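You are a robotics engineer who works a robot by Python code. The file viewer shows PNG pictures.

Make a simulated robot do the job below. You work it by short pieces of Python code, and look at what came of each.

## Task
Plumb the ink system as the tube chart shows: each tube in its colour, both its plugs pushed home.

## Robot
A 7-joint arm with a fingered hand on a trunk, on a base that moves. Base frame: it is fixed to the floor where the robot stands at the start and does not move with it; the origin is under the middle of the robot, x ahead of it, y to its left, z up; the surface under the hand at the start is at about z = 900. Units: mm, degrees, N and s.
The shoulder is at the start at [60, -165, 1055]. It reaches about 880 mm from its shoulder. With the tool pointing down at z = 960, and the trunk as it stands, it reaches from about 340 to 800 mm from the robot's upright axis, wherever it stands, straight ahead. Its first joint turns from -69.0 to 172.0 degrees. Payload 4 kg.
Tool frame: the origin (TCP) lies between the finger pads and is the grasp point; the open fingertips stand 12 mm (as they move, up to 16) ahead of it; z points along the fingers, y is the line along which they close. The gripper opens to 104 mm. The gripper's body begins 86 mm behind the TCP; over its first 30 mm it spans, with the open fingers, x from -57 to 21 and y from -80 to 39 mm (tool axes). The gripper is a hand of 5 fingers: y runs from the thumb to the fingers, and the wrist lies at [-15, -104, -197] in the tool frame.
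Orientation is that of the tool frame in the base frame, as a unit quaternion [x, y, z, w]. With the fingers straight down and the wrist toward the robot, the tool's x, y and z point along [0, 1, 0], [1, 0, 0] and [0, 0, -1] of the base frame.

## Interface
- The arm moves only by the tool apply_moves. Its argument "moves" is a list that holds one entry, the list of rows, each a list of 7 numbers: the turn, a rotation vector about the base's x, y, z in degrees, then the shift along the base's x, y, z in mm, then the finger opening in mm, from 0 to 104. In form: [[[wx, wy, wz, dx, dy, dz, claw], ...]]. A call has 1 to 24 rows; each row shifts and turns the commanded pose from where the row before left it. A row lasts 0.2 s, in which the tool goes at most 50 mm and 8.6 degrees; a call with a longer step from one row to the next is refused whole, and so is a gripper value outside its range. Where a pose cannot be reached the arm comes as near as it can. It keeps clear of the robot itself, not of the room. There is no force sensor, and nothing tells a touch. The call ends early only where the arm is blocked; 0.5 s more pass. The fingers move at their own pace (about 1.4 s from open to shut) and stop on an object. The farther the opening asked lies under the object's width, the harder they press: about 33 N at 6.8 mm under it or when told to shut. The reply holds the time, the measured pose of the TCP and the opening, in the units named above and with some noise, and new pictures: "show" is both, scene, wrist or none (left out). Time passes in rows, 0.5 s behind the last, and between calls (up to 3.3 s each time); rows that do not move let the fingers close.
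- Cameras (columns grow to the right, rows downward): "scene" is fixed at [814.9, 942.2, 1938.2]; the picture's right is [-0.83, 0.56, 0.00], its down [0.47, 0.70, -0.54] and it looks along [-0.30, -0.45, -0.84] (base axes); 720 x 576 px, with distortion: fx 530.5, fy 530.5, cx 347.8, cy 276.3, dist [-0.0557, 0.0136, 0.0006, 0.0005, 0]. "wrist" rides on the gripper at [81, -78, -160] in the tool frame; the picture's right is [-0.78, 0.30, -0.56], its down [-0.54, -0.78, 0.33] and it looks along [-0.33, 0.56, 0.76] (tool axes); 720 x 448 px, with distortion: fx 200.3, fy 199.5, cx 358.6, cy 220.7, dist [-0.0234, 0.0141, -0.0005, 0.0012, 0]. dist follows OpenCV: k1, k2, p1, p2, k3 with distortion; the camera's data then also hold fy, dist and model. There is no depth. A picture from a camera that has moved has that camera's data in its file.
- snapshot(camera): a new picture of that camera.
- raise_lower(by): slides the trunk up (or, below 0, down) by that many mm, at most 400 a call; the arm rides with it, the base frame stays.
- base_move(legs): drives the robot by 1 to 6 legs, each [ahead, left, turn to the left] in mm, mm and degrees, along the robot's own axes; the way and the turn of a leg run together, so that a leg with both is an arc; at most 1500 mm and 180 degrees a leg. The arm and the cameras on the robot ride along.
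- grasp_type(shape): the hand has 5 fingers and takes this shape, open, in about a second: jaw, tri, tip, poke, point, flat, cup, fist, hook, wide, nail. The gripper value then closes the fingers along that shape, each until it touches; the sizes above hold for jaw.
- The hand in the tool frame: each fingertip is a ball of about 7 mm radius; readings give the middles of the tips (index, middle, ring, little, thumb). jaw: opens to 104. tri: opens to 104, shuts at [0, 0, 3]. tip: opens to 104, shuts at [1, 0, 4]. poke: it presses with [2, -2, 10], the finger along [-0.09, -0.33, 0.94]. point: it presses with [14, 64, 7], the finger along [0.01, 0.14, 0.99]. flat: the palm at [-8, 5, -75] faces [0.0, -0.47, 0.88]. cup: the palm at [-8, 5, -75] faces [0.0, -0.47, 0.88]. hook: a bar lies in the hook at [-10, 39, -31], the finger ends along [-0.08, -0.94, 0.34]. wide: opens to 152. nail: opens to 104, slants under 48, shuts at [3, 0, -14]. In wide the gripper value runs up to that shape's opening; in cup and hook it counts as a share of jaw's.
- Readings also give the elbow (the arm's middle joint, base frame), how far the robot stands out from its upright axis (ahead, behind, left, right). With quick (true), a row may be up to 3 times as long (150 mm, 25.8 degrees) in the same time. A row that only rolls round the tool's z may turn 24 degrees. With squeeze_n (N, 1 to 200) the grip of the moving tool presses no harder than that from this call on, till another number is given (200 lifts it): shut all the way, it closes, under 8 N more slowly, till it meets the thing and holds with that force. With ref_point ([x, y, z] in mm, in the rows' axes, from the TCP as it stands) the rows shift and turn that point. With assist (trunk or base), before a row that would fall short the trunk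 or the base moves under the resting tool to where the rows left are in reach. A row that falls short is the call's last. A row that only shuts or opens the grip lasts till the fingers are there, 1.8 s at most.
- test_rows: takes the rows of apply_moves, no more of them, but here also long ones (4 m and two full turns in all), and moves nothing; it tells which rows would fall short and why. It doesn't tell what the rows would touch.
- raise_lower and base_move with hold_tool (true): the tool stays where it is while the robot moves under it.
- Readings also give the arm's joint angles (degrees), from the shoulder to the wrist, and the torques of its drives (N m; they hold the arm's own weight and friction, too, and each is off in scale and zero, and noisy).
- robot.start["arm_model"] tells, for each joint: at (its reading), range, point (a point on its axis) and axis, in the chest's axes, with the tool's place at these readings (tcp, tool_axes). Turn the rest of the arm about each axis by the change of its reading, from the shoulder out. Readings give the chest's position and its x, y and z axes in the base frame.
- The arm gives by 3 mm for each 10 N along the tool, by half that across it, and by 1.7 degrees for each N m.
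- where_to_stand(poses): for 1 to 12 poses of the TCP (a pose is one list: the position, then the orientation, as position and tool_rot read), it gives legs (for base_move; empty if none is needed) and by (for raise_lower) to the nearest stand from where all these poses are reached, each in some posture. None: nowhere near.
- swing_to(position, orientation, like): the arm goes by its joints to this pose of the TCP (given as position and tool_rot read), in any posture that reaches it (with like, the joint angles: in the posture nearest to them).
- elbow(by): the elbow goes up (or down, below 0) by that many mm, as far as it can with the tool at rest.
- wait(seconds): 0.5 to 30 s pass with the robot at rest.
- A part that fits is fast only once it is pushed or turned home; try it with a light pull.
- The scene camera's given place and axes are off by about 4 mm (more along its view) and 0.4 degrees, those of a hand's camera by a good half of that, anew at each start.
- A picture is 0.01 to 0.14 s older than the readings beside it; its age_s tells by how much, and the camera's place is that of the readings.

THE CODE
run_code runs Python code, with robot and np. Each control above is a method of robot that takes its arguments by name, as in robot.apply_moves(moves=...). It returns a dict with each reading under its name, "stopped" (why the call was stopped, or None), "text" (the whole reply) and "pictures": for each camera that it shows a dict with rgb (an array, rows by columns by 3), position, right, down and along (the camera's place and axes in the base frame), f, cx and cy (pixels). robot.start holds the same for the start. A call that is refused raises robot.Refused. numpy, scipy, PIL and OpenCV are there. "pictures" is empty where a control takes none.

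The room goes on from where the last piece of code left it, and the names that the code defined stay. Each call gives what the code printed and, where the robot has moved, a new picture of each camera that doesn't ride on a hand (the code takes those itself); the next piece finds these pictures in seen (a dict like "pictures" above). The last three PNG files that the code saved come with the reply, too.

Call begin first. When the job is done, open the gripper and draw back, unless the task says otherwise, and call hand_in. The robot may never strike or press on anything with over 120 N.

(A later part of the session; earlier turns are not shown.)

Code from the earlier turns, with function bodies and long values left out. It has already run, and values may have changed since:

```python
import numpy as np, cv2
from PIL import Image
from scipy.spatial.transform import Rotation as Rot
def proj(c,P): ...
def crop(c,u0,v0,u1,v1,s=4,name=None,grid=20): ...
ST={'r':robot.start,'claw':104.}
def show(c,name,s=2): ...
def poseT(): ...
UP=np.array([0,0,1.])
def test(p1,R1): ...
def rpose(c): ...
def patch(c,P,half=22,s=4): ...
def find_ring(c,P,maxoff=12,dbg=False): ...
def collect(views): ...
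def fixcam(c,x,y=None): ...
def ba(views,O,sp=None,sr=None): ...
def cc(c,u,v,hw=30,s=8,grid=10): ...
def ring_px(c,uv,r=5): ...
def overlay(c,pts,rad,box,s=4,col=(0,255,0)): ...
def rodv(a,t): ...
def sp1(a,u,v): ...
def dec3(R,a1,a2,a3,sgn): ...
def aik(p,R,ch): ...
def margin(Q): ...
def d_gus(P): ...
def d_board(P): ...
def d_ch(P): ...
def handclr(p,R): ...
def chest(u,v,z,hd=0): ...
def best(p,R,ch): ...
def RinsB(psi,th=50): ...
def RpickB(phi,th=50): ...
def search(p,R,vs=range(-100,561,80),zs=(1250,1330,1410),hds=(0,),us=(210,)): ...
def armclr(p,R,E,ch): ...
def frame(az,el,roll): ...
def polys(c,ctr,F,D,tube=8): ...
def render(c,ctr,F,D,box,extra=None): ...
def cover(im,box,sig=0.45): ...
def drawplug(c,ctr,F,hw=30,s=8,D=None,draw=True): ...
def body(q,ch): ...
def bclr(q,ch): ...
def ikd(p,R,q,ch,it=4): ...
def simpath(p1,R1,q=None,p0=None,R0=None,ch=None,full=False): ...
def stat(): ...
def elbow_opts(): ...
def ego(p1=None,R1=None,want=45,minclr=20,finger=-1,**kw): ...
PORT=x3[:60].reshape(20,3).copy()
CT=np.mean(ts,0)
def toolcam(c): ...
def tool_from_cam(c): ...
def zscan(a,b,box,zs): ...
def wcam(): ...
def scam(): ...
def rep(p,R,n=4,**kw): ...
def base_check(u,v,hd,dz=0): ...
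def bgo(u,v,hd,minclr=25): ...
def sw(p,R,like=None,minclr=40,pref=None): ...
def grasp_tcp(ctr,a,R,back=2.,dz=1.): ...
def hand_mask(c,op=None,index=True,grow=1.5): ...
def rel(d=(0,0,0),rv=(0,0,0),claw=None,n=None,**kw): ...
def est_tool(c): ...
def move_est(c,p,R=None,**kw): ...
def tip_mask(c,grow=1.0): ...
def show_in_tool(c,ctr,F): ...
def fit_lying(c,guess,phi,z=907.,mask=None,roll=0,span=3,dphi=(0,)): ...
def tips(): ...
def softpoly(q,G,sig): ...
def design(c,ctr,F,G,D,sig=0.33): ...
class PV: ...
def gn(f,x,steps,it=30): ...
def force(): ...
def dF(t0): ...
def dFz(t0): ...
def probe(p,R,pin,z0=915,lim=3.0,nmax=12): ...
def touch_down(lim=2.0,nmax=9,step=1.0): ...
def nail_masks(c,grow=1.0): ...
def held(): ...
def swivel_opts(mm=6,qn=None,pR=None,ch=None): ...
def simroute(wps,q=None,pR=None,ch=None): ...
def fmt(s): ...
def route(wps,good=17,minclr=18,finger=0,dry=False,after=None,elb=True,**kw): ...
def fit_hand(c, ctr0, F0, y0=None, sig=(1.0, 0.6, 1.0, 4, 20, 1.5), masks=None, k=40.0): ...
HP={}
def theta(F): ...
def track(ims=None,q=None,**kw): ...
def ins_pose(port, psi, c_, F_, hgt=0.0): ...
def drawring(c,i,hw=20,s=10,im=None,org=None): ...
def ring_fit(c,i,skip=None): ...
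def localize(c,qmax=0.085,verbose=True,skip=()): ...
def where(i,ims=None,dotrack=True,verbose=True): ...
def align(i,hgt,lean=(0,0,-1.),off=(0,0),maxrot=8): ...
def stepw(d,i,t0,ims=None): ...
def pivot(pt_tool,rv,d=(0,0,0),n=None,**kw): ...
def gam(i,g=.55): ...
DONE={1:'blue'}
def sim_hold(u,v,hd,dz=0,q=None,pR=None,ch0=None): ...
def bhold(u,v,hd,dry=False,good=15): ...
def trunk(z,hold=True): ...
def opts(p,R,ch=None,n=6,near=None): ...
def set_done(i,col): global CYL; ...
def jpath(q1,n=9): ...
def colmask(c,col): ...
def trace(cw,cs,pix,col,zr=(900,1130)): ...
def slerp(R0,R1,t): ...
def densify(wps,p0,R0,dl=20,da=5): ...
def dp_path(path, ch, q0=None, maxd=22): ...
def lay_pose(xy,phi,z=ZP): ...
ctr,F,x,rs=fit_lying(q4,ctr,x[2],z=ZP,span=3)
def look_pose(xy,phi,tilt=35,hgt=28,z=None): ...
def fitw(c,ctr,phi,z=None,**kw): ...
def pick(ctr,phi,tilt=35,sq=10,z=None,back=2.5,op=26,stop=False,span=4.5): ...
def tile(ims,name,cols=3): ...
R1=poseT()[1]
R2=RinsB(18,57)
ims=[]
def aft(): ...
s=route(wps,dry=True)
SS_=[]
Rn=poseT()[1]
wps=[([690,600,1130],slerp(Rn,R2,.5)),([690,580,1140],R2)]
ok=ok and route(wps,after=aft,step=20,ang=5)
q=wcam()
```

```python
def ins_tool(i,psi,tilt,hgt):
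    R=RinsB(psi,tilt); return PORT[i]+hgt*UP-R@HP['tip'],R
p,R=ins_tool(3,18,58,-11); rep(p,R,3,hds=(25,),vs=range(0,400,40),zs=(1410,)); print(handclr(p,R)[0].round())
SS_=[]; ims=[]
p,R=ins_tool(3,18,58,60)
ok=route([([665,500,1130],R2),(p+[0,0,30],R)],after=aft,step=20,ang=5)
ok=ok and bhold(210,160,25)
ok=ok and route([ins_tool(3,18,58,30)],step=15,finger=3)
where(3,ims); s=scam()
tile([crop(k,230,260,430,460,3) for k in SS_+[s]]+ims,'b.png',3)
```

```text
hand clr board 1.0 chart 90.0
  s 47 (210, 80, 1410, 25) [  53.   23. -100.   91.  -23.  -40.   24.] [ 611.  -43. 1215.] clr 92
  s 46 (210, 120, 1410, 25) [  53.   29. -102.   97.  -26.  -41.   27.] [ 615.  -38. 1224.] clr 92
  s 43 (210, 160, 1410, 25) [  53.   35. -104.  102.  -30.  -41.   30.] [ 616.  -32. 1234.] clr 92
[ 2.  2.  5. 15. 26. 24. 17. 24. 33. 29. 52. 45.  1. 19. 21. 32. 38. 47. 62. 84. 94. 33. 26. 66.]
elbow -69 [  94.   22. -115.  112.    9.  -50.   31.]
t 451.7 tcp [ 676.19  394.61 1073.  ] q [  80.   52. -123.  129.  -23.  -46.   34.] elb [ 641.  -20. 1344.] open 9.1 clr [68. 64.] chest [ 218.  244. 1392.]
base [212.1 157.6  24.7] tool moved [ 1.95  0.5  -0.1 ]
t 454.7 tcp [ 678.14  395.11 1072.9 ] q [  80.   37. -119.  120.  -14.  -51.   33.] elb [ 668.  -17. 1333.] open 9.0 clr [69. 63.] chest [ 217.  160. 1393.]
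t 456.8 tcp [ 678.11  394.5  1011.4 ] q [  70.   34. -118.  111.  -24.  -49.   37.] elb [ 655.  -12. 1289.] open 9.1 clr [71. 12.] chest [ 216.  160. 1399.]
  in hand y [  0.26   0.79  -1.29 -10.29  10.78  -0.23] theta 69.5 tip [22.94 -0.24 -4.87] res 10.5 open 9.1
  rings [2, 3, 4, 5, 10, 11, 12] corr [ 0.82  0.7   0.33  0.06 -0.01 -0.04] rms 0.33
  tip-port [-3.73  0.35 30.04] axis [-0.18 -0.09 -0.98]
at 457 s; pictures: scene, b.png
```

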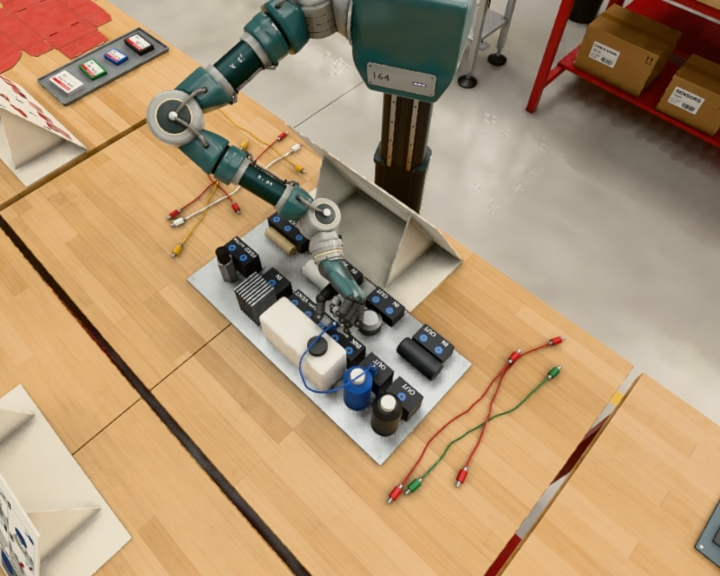

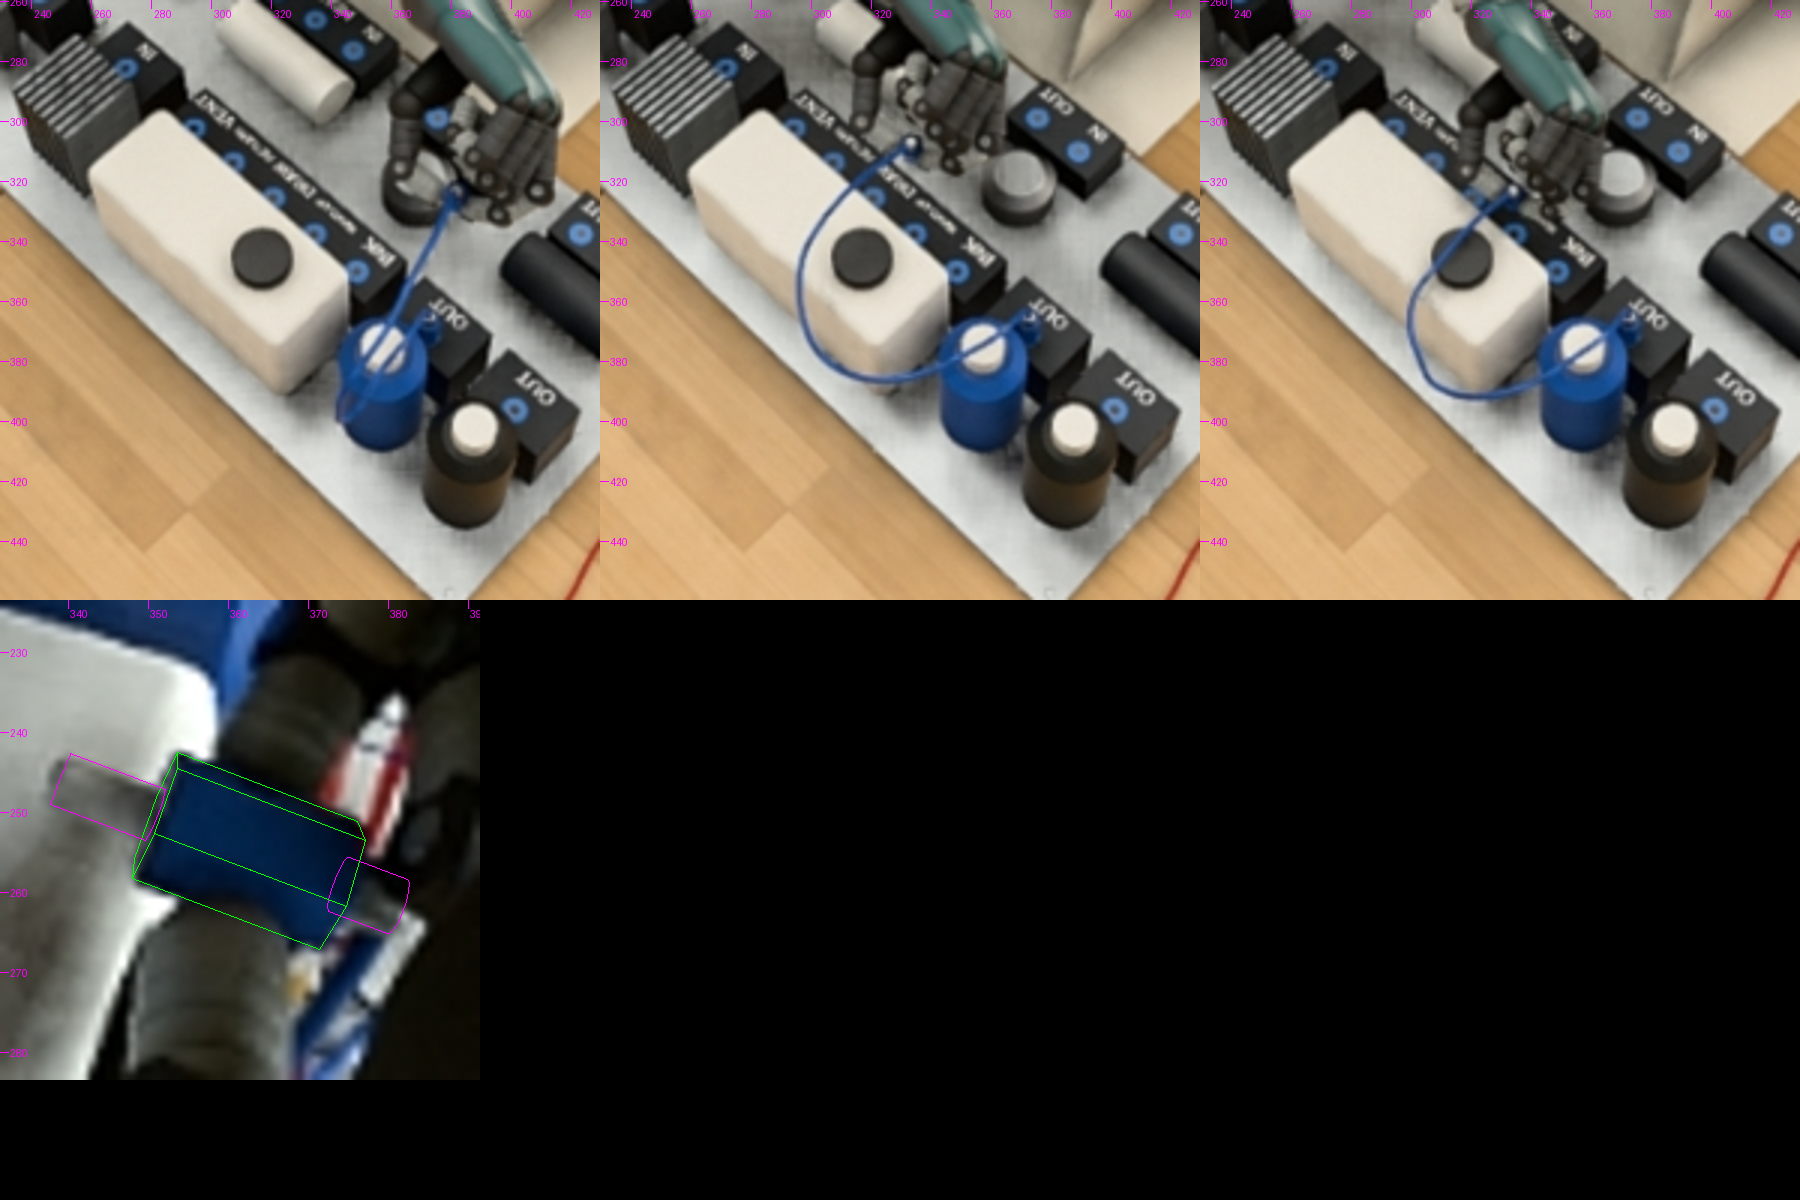

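```python
def fit_hand(c,ctr0,F0,y0=None,sig=(1.5,.35,3.,8,20,1.5),masks=None,k=40.,ymid=None):
    tc=toolcam(c); m,mi=(masks or nail_masks)(c); a=F0[:,0]; yv=np.array([0,1.,0]); yv=yv-a*(a@yv); yv/=np.linalg.norm(yv); Bm=np.array([a,yv,np.cross(a,yv)]).T
    def pose_(y):
        Rr=Rot.from_rotvec(Bm[:,1]*y[4],degrees=True).as_matrix()@Rot.from_rotvec(Bm[:,0]*y[3]+Bm[:,2]*y[5],degrees=True).as_matrix(); return ctr0+Bm@y[:3],Rr@F0
    y=np.zeros(6) if y0 is None else y0.copy(); mu=np.zeros(6); sig=np.array(sig,float)
    if ymid is not None:
        mu[1]=ymid-ctr0[1]; rv=Bm.T@(pose_(y)[0]-CT); y[:3]+=rv/rv[1]*(mu[1]-y[1]); sig[1]=.08
    pv=PV(tc,*pose_(y),mask=m,band=4,bgm=mi)
    cand=[y+np.array([0,0,e,0,d,0]) for d in (-8,0,8) for e in (-3,0,3)]
    y=min(cand,key=lambda z:(pv.res(*pose_(z))**2).sum()+(15*(z-y)[4])**2*.2)
    for band in (3,2):
        pv=PV(tc,*pose_(y),mask=m,band=band,bgm=mi)
        y,r=gn(lambda y:np.r_[pv.res(*pose_(y)),k*(y-mu)/sig],y,[.4]*3+[2]*3)
    return pose_(y)+(y,r[:-6].std())
YM=[]
def ymid():
    ft=np.array(ST['r']['fingertips']); v=(ft[0,1]+ft[4,1])/2
    if not YM or YM[-1]!=v: YM.append(v)
    return np.mean(YM[-3:])
def track(ims=None,q=None,**kw):
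    q=q or wcam(); ym=ymid(); c_,F_,y,rs=fit_hand(q,HP['c0'],HP['F0'],HP.get('y'),ymid=ym,**kw); HP.update(c=c_,F=F_,y=y,tip=c_+22*F_[:,0])
    print('  hand c',c_,'y',y[3:],'theta',round(theta(F_),1),'tip',HP['tip'],'res',round(rs,1),'open',ST['r']['opening'],'ym',round(ym,2))
    if ims is not None: ims.append(gam(drawplug(toolcam(q),c_,F_),.7))
    return q
print(tips()); ims=[]; where(3,ims)
for psi in (5,10,15):
    for tl in (58,63,68):
        p,R=ins_tool(3,psi,tl,-3); b=handclr(p,R)[0]; print(psi,tl,b[[0,1,2,12,13,21,22]].round(),handclr(p,R)[1].min().round())
tile(ims,'a.png')
```

```text
(9.1, [2.8, 11.6, -13.8], [2.6, -13.3, -14.6])
  hand c [  3.5   -0.85 -14.86] y [-12.73   9.84  -0.25] theta 68.5 tip [23.97 -1.45 -6.81] res 9.9 open 9.1 ym -0.85
  rings [2, 3, 4, 5, 10, 11, 12] corr [ 0.81  0.7   0.33  0.06 -0.01 -0.04] rms 0.33
  tip-port [-5.44 -1.48 30.2 ] axis [-0.17 -0.08 -0.98]
5 58 [ 3.  2.  9.  5. 24. 41. 34.] 64.0
5 63 [ 5.  4. 12.  7. 25. 27. 19.] 61.0
5 68 [ 7.  6. 12.  9. 22. 13.  4.] 60.0
10 58 [ 5.  1. 12.  1. 21. 41. 34.] 73.0
10 63 [ 7.  3. 12.  4. 24. 27. 19.] 70.0
10 68 [ 8.  5. 12.  6. 22. 13.  3.] 69.0
15 58 [ 6.  0. 12. -1. 17. 41. 34.] 83.0
15 63 [ 8.  2. 12.  1. 21. 27. 19.] 80.0
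15 68 [10.  4. 12.  3. 22. 13.  3.] 79.0
at 457 s; pictures: a.png
```

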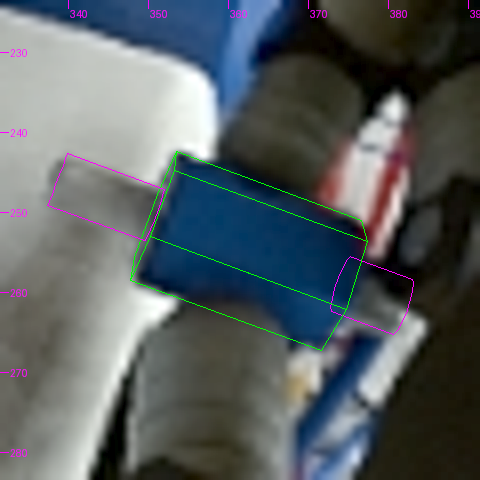

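```python
def rigid(i,q=None):
    q=q or wcam(); ql=localize(q,verbose=False,skip=tuple(DONE)); p,R=tool_from_cam(ql); HP.update(p=p,R=R,ql=ql,d=p+R@HP['tip']-PORT[i]); return HP['d']
def servo(i,hgt,off=(0,0),tol=.45,n=5,trk=True,ims=None):
    off=np.array(off,float)
    for k in range(n):
        q=track(ims) if (trk and k in(0,2)) else None
        d=rigid(i,q); e=np.r_[off,hgt]-d; print('   servo',d)
        if np.hypot(*e[:2])<tol and abs(e[2])<.9: return True
        if k<n-1: rel(e*[.9,.9,1] if np.linalg.norm(e)>2 else e*[.8,.8,.7])
    return False
def peck(i,off=(0,0),ims=None,flim=2.6,goal=-2.6):
    off=np.array(off,float); d=HP['d']; rel([0,0,-.7]); t0=force()[0]; HP['t0']=t0; d=rigid(i)
    for k in range(12):
        e=(off-d[:2])*(.6 if d[2]>1.2 else 0); rel([e[0],e[1],-.7]); d=rigid(i); f=dFz(t0); print('   peck',d,'Fz',round(f,1))
        if f>flim or d[2]<goal: break
    if ims is not None: ims.append(gam(cc(HP['ql'],352,254,28,8),.6))
    return d,f
ims=[]
ok=route([ins_tool(3,7,63,30),ins_tool(3,7,63,9)],step=12,finger=-1,elb=False)
servo(3,3.5,ims=ims); peck(3,ims=ims); tile(ims,'a.png')
```

```text
t 459.6 tcp [679.94 392.56 991.7 ] q [  64.   28. -118.  107.  -26.  -65.   38.] elb [ 642.   22. 1255.] open 8.6 clr [41.  6.] chest [ 217.  160. 1399.]
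  hand c [  3.9   -0.84 -15.52] y [-2.46  5.75 -0.26] theta 64.5 tip [23.74 -1.45 -6.04] res 10.3 open 8.6 ym -0.85
   servo [-2.18 -0.03  9.46]
   servo [-0.55 -0.47  2.98]
  hand c [  4.32  -0.85 -15.41] y [ 0.59  5.51 -0.94] theta 64.2 tip [24.12 -1.72 -5.86] res 10.1 open 8.6 ym -0.85
   servo [-0.35 -0.44  3.06]
   servo [-0.12 -0.45  3.12]
   servo [0.69 0.08 4.18]
   peck [-0.07 -0.48  2.9 ] Fz 0.1
   peck [-0.1   0.58  2.26] Fz -0.5
   peck [0.01 0.58 2.28] Fz 0.5
   peck [-0.03 -0.34  0.35] Fz -0.0
   peck [0.57 0.05 0.06] Fz -0.2
   peck [0.51 0.06 0.04] Fz 0.6
   peck [ 0.96  0.38 -0.45] Fz 2.8
at 466 s; pictures: scene, a.png
```

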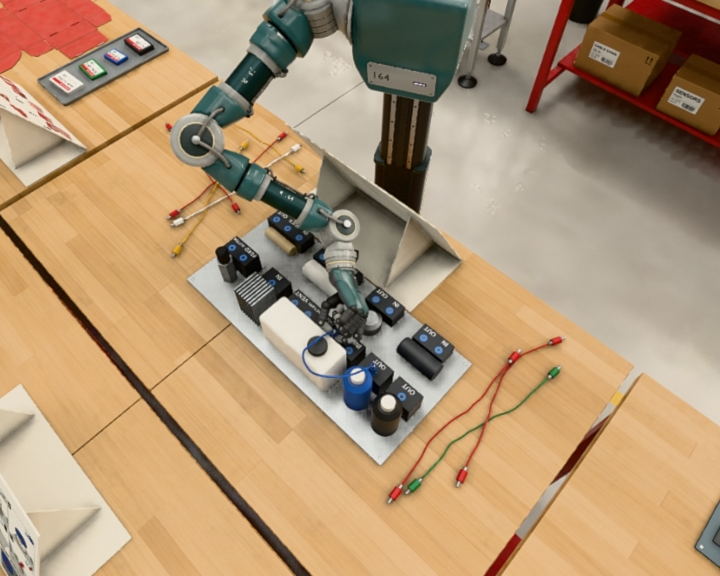

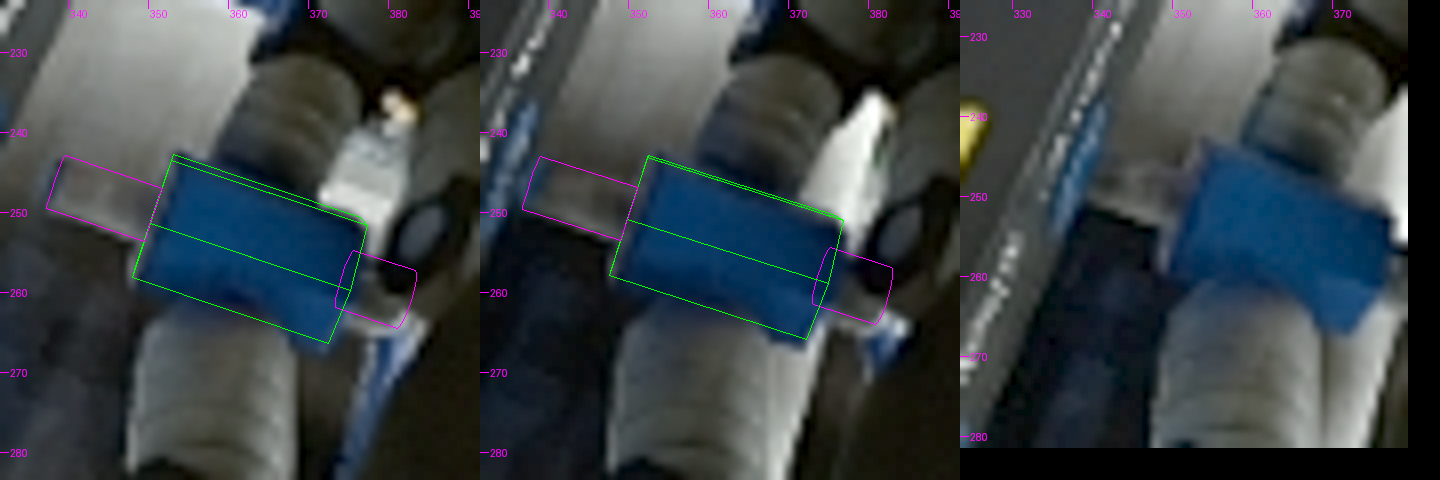

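```python
rel([0,0,4]); q=track(); rigid(3,q); print(HP['d'])
def scene_check(i,hw=11,s_=26,g=.7):
    ss=[scam() for k in range(4)]; s=dict(ss[0]); s['rgb']=np.clip((np.mean([k['rgb'] for k in ss],0)/255)**g*255,0,255).astype(np.uint8)
    p,R=HP['p'],HP['R']; c_=p+R@HP['c']; F_=R@HP['F']; los=c_-HP['ql']['position']; los[2]=0; los/=np.linalg.norm(los)
    print('los',los,'1mm along los in scene px',proj(s,c_+los)-proj(s,c_))
    return s,[drawplug(s,c_,F_,hw=hw,s=s_),drawplug(s,c_,F_,hw=hw,s=s_,draw=False)]
s,im=scene_check(3); tile(im,'a.png')
```

```text
hand c [  5.15  -1.13 -16.09] y [2.13 6.17 0.01] theta 64.9 tip [25.06 -1.63 -6.75] res 10.2 open 8.1 ym -1.13
[ 0.02 -0.66  2.06]
los [0.84 0.54 0.  ] 1mm along los in scene px [-0.1   0.44]
at 467 s; pictures: scene, a.png
```

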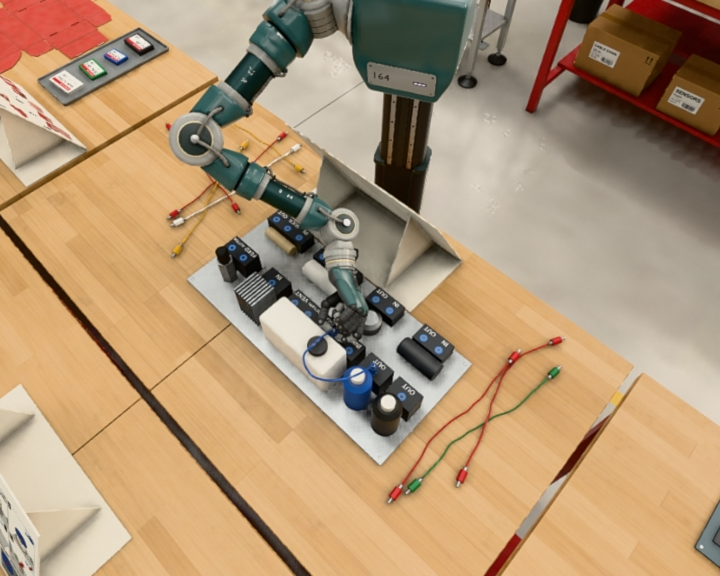

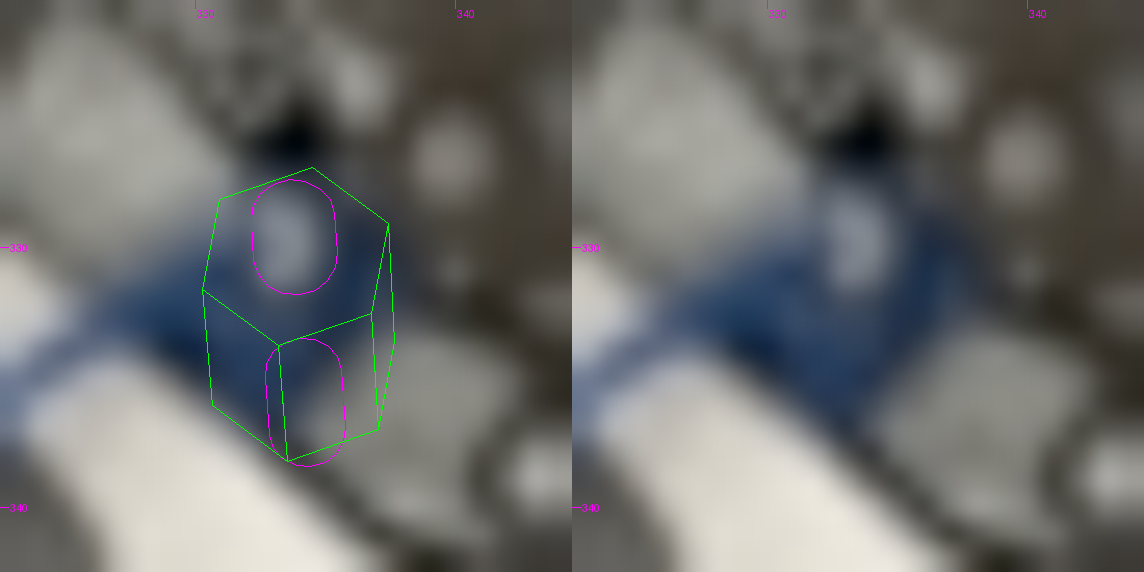

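```python
import inspect
ims=[]
where(3,ims)
los=np.array([.84,.54])
off=2.2*los
servo(3,2.2,off,ims=ims)
d,f=peck(3,off,ims)
tile(ims,'a.png',4)
```

```text
hand c [  5.17  -1.14 -16.12] y [2.19 6.17 0.01] theta 64.9 tip [25.08 -1.65 -6.79] res 10.2 open 8.1 ym -1.13
  rings [5] corr [ 0.11 -0.69  0.1  -0.   -0.   -0.02] rms 0.1
  tip-port [-0.02 -0.68  2.06] axis [-0.03 -0.03 -1.  ]
  hand c [  5.16  -1.13 -16.13] y [2.19 6.21 0.04] theta 64.9 tip [25.08 -1.63 -6.81] res 10.0 open 8.1 ym -1.13
   servo [-0.04 -0.67  2.07]
   servo [-0.1   1.17  1.83]
  hand c [  6.53  -1.28 -19.01] y [ 1.62 -2.18 -0.4 ] theta 56.5 tip [24.88 -1.95 -6.88] res 12.5 open 8.6 ym -1.27
   servo [1.31 0.43 2.86]
   servo [1.39 0.62 2.85]
   servo [1.73 0.9  2.52]
   peck [1.57 1.32 0.65] Fz -0.4
   peck [ 0.78  1.96 -0.47] Fz 0.0
   peck [ 0.66  1.94 -0.54] Fz 0.0
   peck [ 2.01  1.77 -1.38] Fz 1.1
   peck [ 0.91  1.94 -2.16] Fz 0.5
   peck [ 0.83  1.87 -2.26] Fz 1.1
   peck [ 0.85  1.88 -2.29] Fz 3.1
at 473 s; pictures: scene, a.png
```

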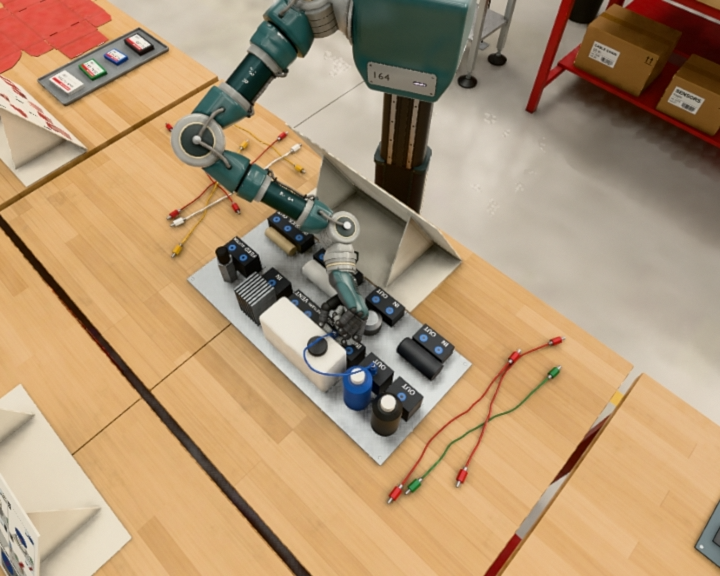

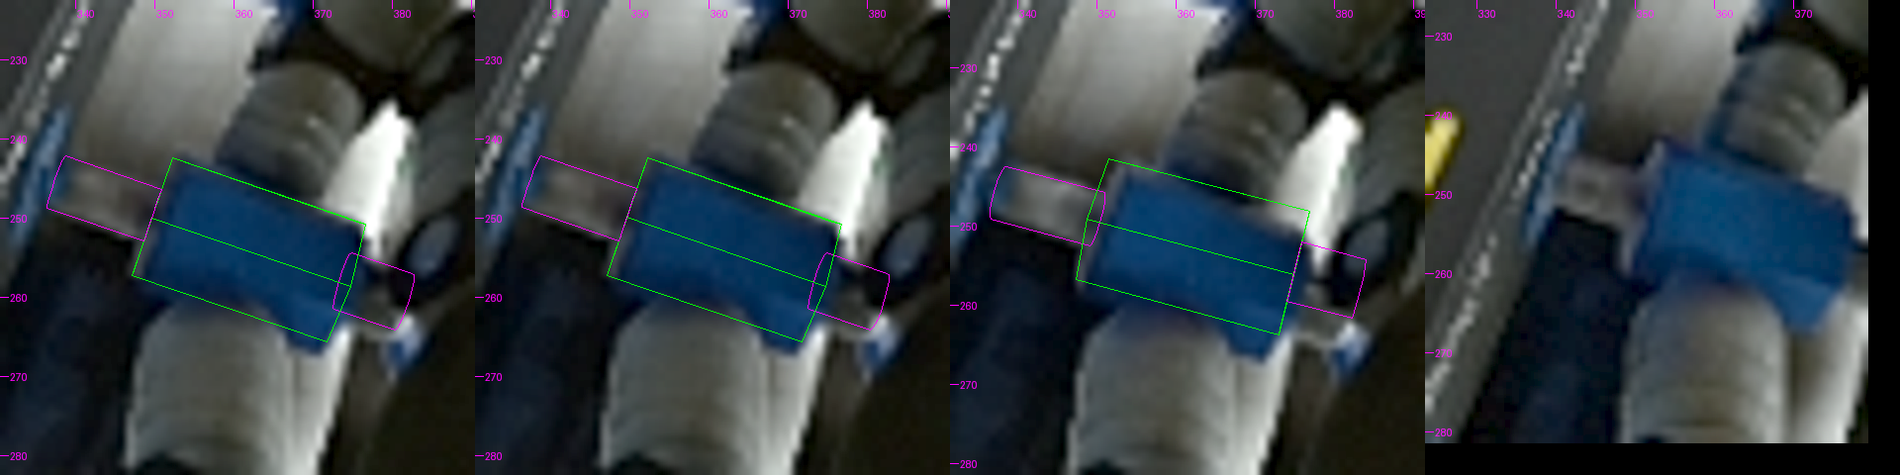

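```python
ims=[]
print(tips(), dF(HP['t0']))
where(3,ims)
ims.append(gam(cc(HP['ql'],352,254,28,8),.6))
s,im2=scene_check(3)
tile(ims+im2,'a.png',4)
```

```text
(7.6, [3.7, 10.1, -13.1], [1.7, -13.9, -15.4]) [-0.46  0.61  2.81]
  hand c [  4.42  -1.59 -17.19] y [  1.77 -10.35  -0.06] theta 48.4 tip [20.86 -2.12 -2.58] res 9.6 open 7.6 ym -1.62
  rings [5] corr [ 0.7  -1.03  0.34 -0.   -0.01 -0.02] rms 0.08
  tip-port [ 6.49  2.42 -0.68] axis [ 0.25  0.   -0.97]
los [0.84 0.53 0.  ] 1mm along los in scene px [-0.1   0.44]
at 473 s; pictures: a.png
```

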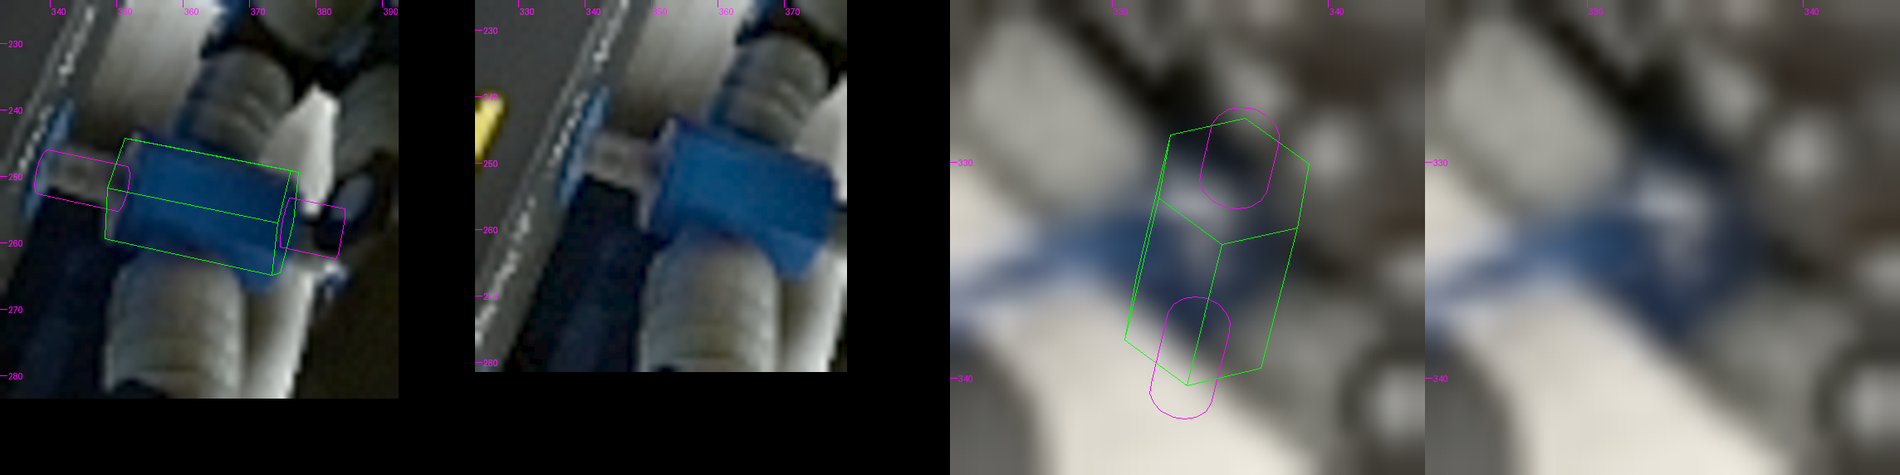

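```python
HP['tip']=np.array([25.0,-1.8,-6.85]); HP['y']=np.array([0.87,-0.67,-5.75,2.13,3,0.01])
print(rigid(3))
p,R=poseT()
for dz in (0,-11):
    b,c=handclr(p+[0,0,dz],R); print(np.round(b),np.round(c))
ims=[]
t0=HP['t0']
stepw([0,0,-.7],3,t0,ims)
stepw([0,0,-.7],3,t0,ims)
tile([gam(i,.7) for i in ims],'a.png',4)
```

```text
[ 0.8   2.02 -2.41]
[ 3.  1.  9. 21. 28. 16. 12. 23. 37. 35. 54. 44.  2. 23. 27. 39. 43. 53. 71. 91. 92. 29. 22. 64.] [209. 206. 207. 194. 170. 204. 203. 209. 214. 211. 192. 179. 201. 184. 170. 149. 142. 124. 111. 102.  66.  78.  70.  95.]
[ 0.  0.  2. 10. 18. 15. 12. 16. 28. 26. 46. 39.  2. 15. 16. 29. 33. 44. 61. 80. 81. 18. 11. 53.] [206. 203. 204. 191. 168. 201. 200. 206. 211. 208. 189. 176. 198. 181. 167. 146. 139. 121. 108. 100.  72.  76.  68.  92.]
  no rings [(4, np.float64(0.12)), (5, np.float64(0.09))]
[ 0.   0.  -0.7] F [ 0.6 -0.3  3.4] Fz 3.3 rigid tip [ 1.56  1.93 -3.92] open 7.6
[ 0.   0.  -0.7] F [-1.  -0.7  4.8] Fz 4.2 rigid tip [ 1.66  2.31 -3.37] open 7.7
at 474 s; pictures: scene, a.png
```

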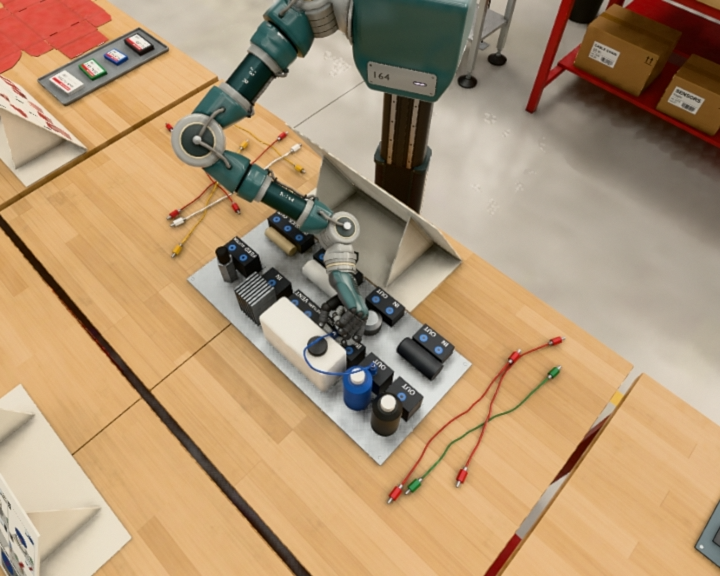

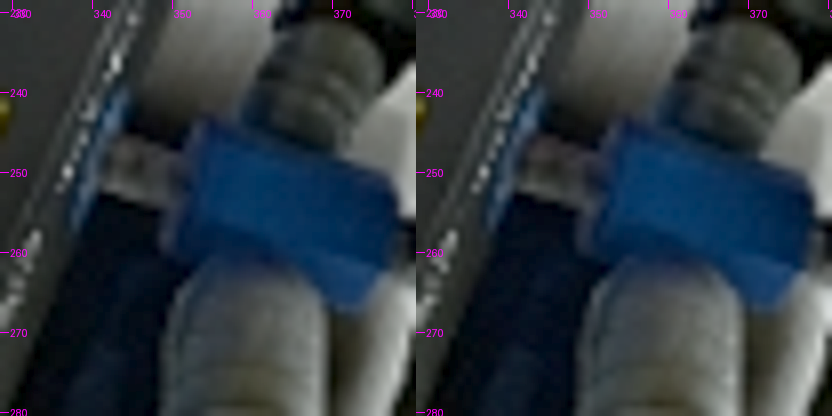

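```python
ims=[]
rel(claw=0,squeeze_n=16,n=2); print(tips())
for k in range(6):
    f=stepw([0,0,-1],3,t0,ims)
    if f>16: break
tile([gam(i,.7) for i in ims],'a.png',4)
```

```text
(8.5, [3.9, 10.3, -14.0], [1.6, -13.3, -15.8])
  no rings [(4, np.float64(0.1)), (5, np.float64(0.12))]
[ 0  0 -1] F [1.1 1.1 3.4] Fz 4.3 rigid tip [ 1.75  1.56 -3.02] open 8.4
  no rings [(5, np.float64(0.14))]
[ 0  0 -1] F [-0.3 -1.4  6.8] Fz 5.9 rigid tip [ 1.72  1.93 -3.82] open 8.5
  no rings [(5, np.float64(0.14))]
[ 0  0 -1] F [-1.2 -0.9  7.2] Fz 6.3 rigid tip [ 1.69  1.97 -3.97] open 8.5
  no rings [(4, np.float64(0.15)), (5, np.float64(0.11))]
[ 0  0 -1] F [2.3 2.8 6.1] Fz 8.4 rigid tip [ 0.93  2.6  -6.52] open 8.5
  no rings [(4, np.float64(0.18)), (5, np.float64(0.11))]
[ 0  0 -1] F [0.4 0.4 9. ] Fz 9.4 rigid tip [ 0.86  2.61 -6.72] open 8.4
  no rings [(4, np.float64(0.3)), (5, np.float64(0.09))]
[ 0  0 -1] F [ 0.1  0.  10.7] Fz 10.8 rigid tip [ 0.88  2.6  -6.89] open 8.4
at 478 s; pictures: scene, a.png
```

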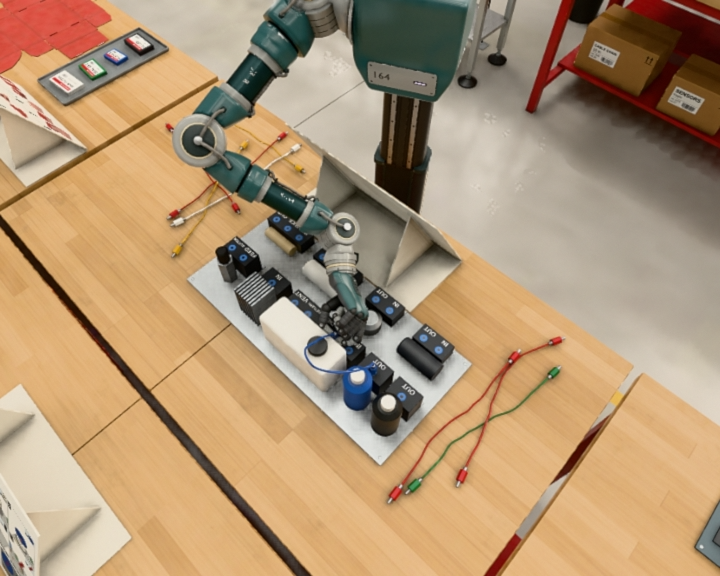

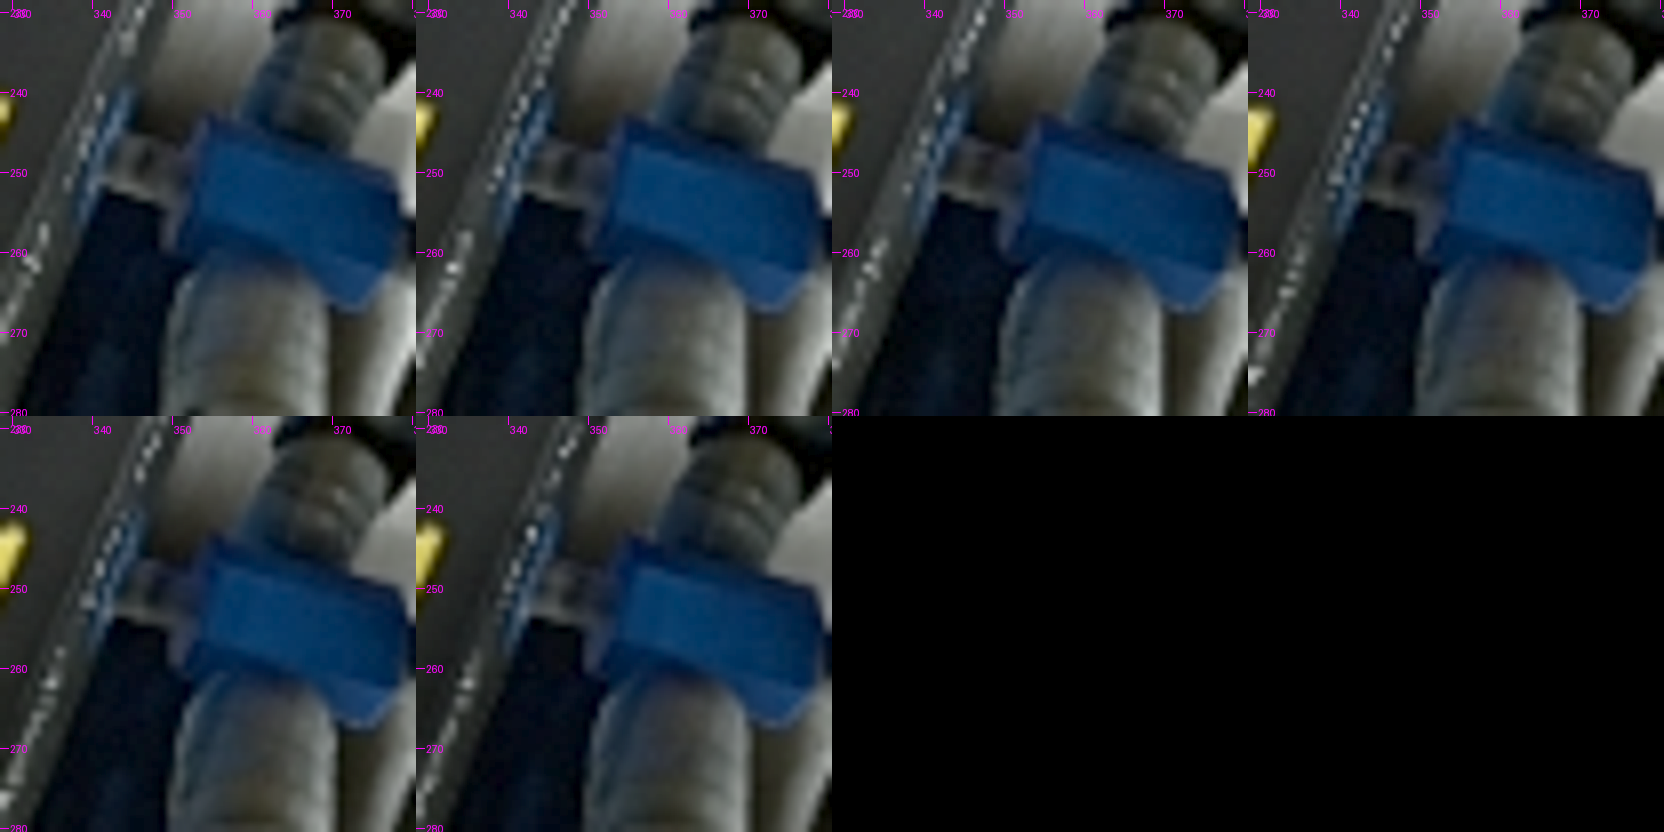

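```python
ims=[]
for k in range(6):
    f=stepw([0,0,-1],3,t0,ims)
    if f>17.5: break
tile([gam(i,.7) for i in ims],'a.png',4)
```

```text
no rings []
[ 0  0 -1] F [-0.9 -1.4 13.1] Fz 12.0 rigid tip [ 1.91  3.18 -6.09] open 8.5
  no rings [(5, np.float64(0.22))]
[ 0  0 -1] F [ 0.8  0.9 12.1] Fz 12.8 rigid tip [ 1.85  3.18 -6.16] open 8.5
  no rings []
[ 0  0 -1] F [-1.2 -2.3 15. ] Fz 13.3 rigid tip [ 1.9   3.84 -7.4 ] open 8.2
  no rings [(5, np.float64(0.18))]
[ 0  0 -1] F [ 0.1  0.  17.1] Fz 17.1 rigid tip [ 3.08  4.67 -7.97] open 8.3
  no rings []
[ 0  0 -1] F [ 0.5 -0.4 19.2] Fz 19.1 rigid tip [ 2.47  4.9  -7.56] open 8.1
at 480 s; pictures: scene, a.png
```

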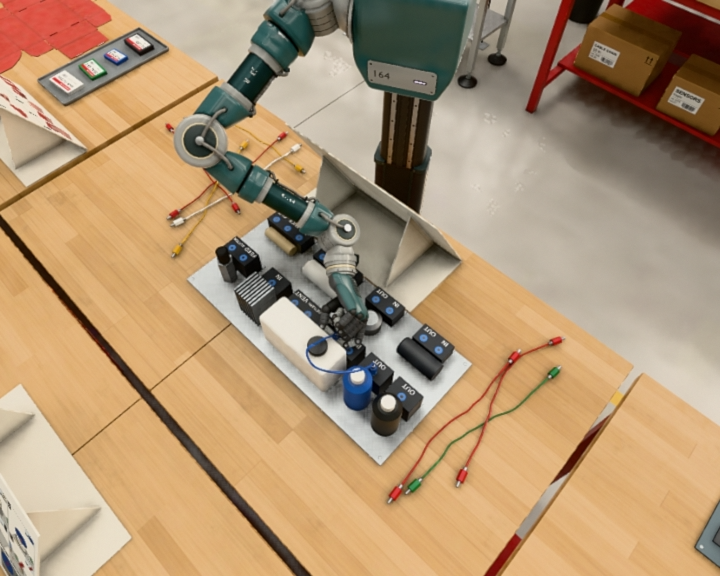

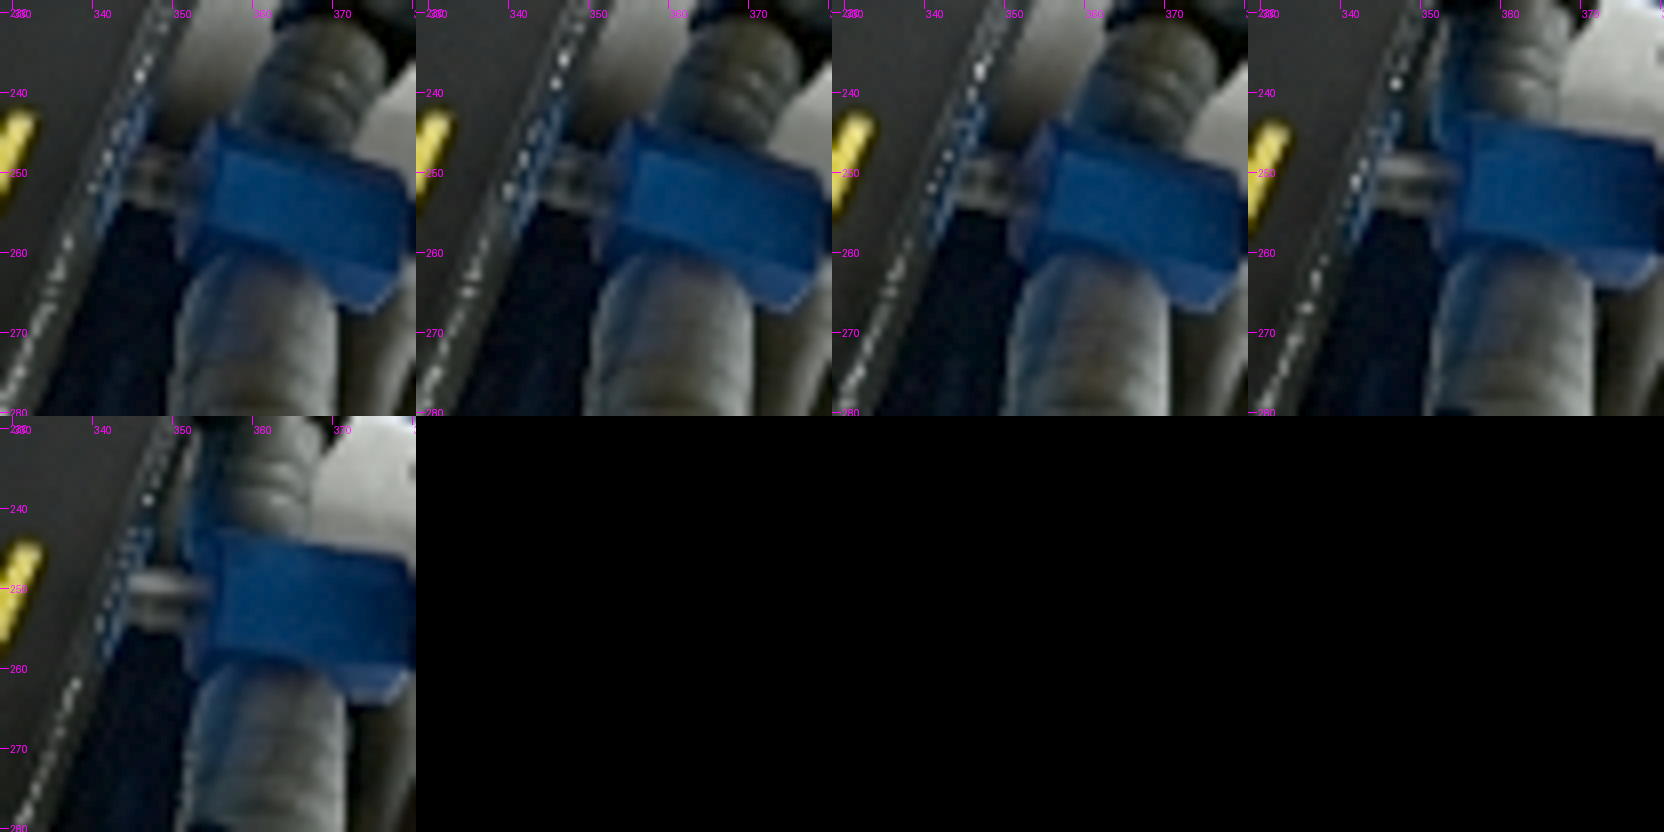

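```python
ims=[]
for k in range(8):
    f=stepw([0,0,1.5],3,t0,ims)
    if f<5: break
print(tips())
c=wcam()
ims=ims[-3:]
tile([gam(i,.7) for i in ims]+[gam(cc(c,355,245,52,4),.7)],'a.png',4)
s,im2=scene_check(3)
tile(im2,'b.png',2)
```

```text
no rings [(5, np.float64(0.32))]
[0.  0.  1.5] F [ 1.9  2.3 14.1] Fz 15.9 rigid tip [ 2.64  4.95 -6.79] open 8.0
  no rings [(5, np.float64(0.32))]
[0.  0.  1.5] F [ 1.7  2.1 12.8] Fz 14.5 rigid tip [ 2.6   4.89 -6.62] open 7.8
  no rings [(5, np.float64(0.18))]
[0.  0.  1.5] F [ 0.2  0.  12.2] Fz 12.2 rigid tip [ 2.92  4.86 -6.84] open 7.7
  no rings [(4, np.float64(0.33)), (5, np.float64(0.11))]
[0.  0.  1.5] F [2.5 2.2 8.4] Fz 10.4 rigid tip [ 2.8   4.93 -6.5 ] open 7.9
  no rings [(4, np.float64(0.22)), (5, np.float64(0.13))]
[0.  0.  1.5] F [2.8 3.2 6.8] Fz 9.4 rigid tip [ 2.3   4.81 -6.22] open 7.8
  no rings [(5, np.float64(0.1))]
[0.  0.  1.5] F [3.  3.6 2.9] Fz 5.9 rigid tip [ 2.17  3.68 -5.22] open 7.6
  no rings [(5, np.float64(0.14))]
[0.  0.  1.5] F [3.4 5.3 1.2] Fz 5.2 rigid tip [ 2.04  3.53 -4.95] open 7.4
  no rings [(5, np.float64(0.1))]
[0.  0.  1.5] F [ 3.   5.6 -1.9] Fz 2.3 rigid tip [ 2.02  3.95 -4.09] open 6.9
(6.9, [11.6, 9.5, -14.0], [1.3, -11.7, -16.6])
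los [0.84 0.53 0.  ] 1mm along los in scene px [-0.1   0.44]
at 483 s; pictures: scene, a.png, b.png
```

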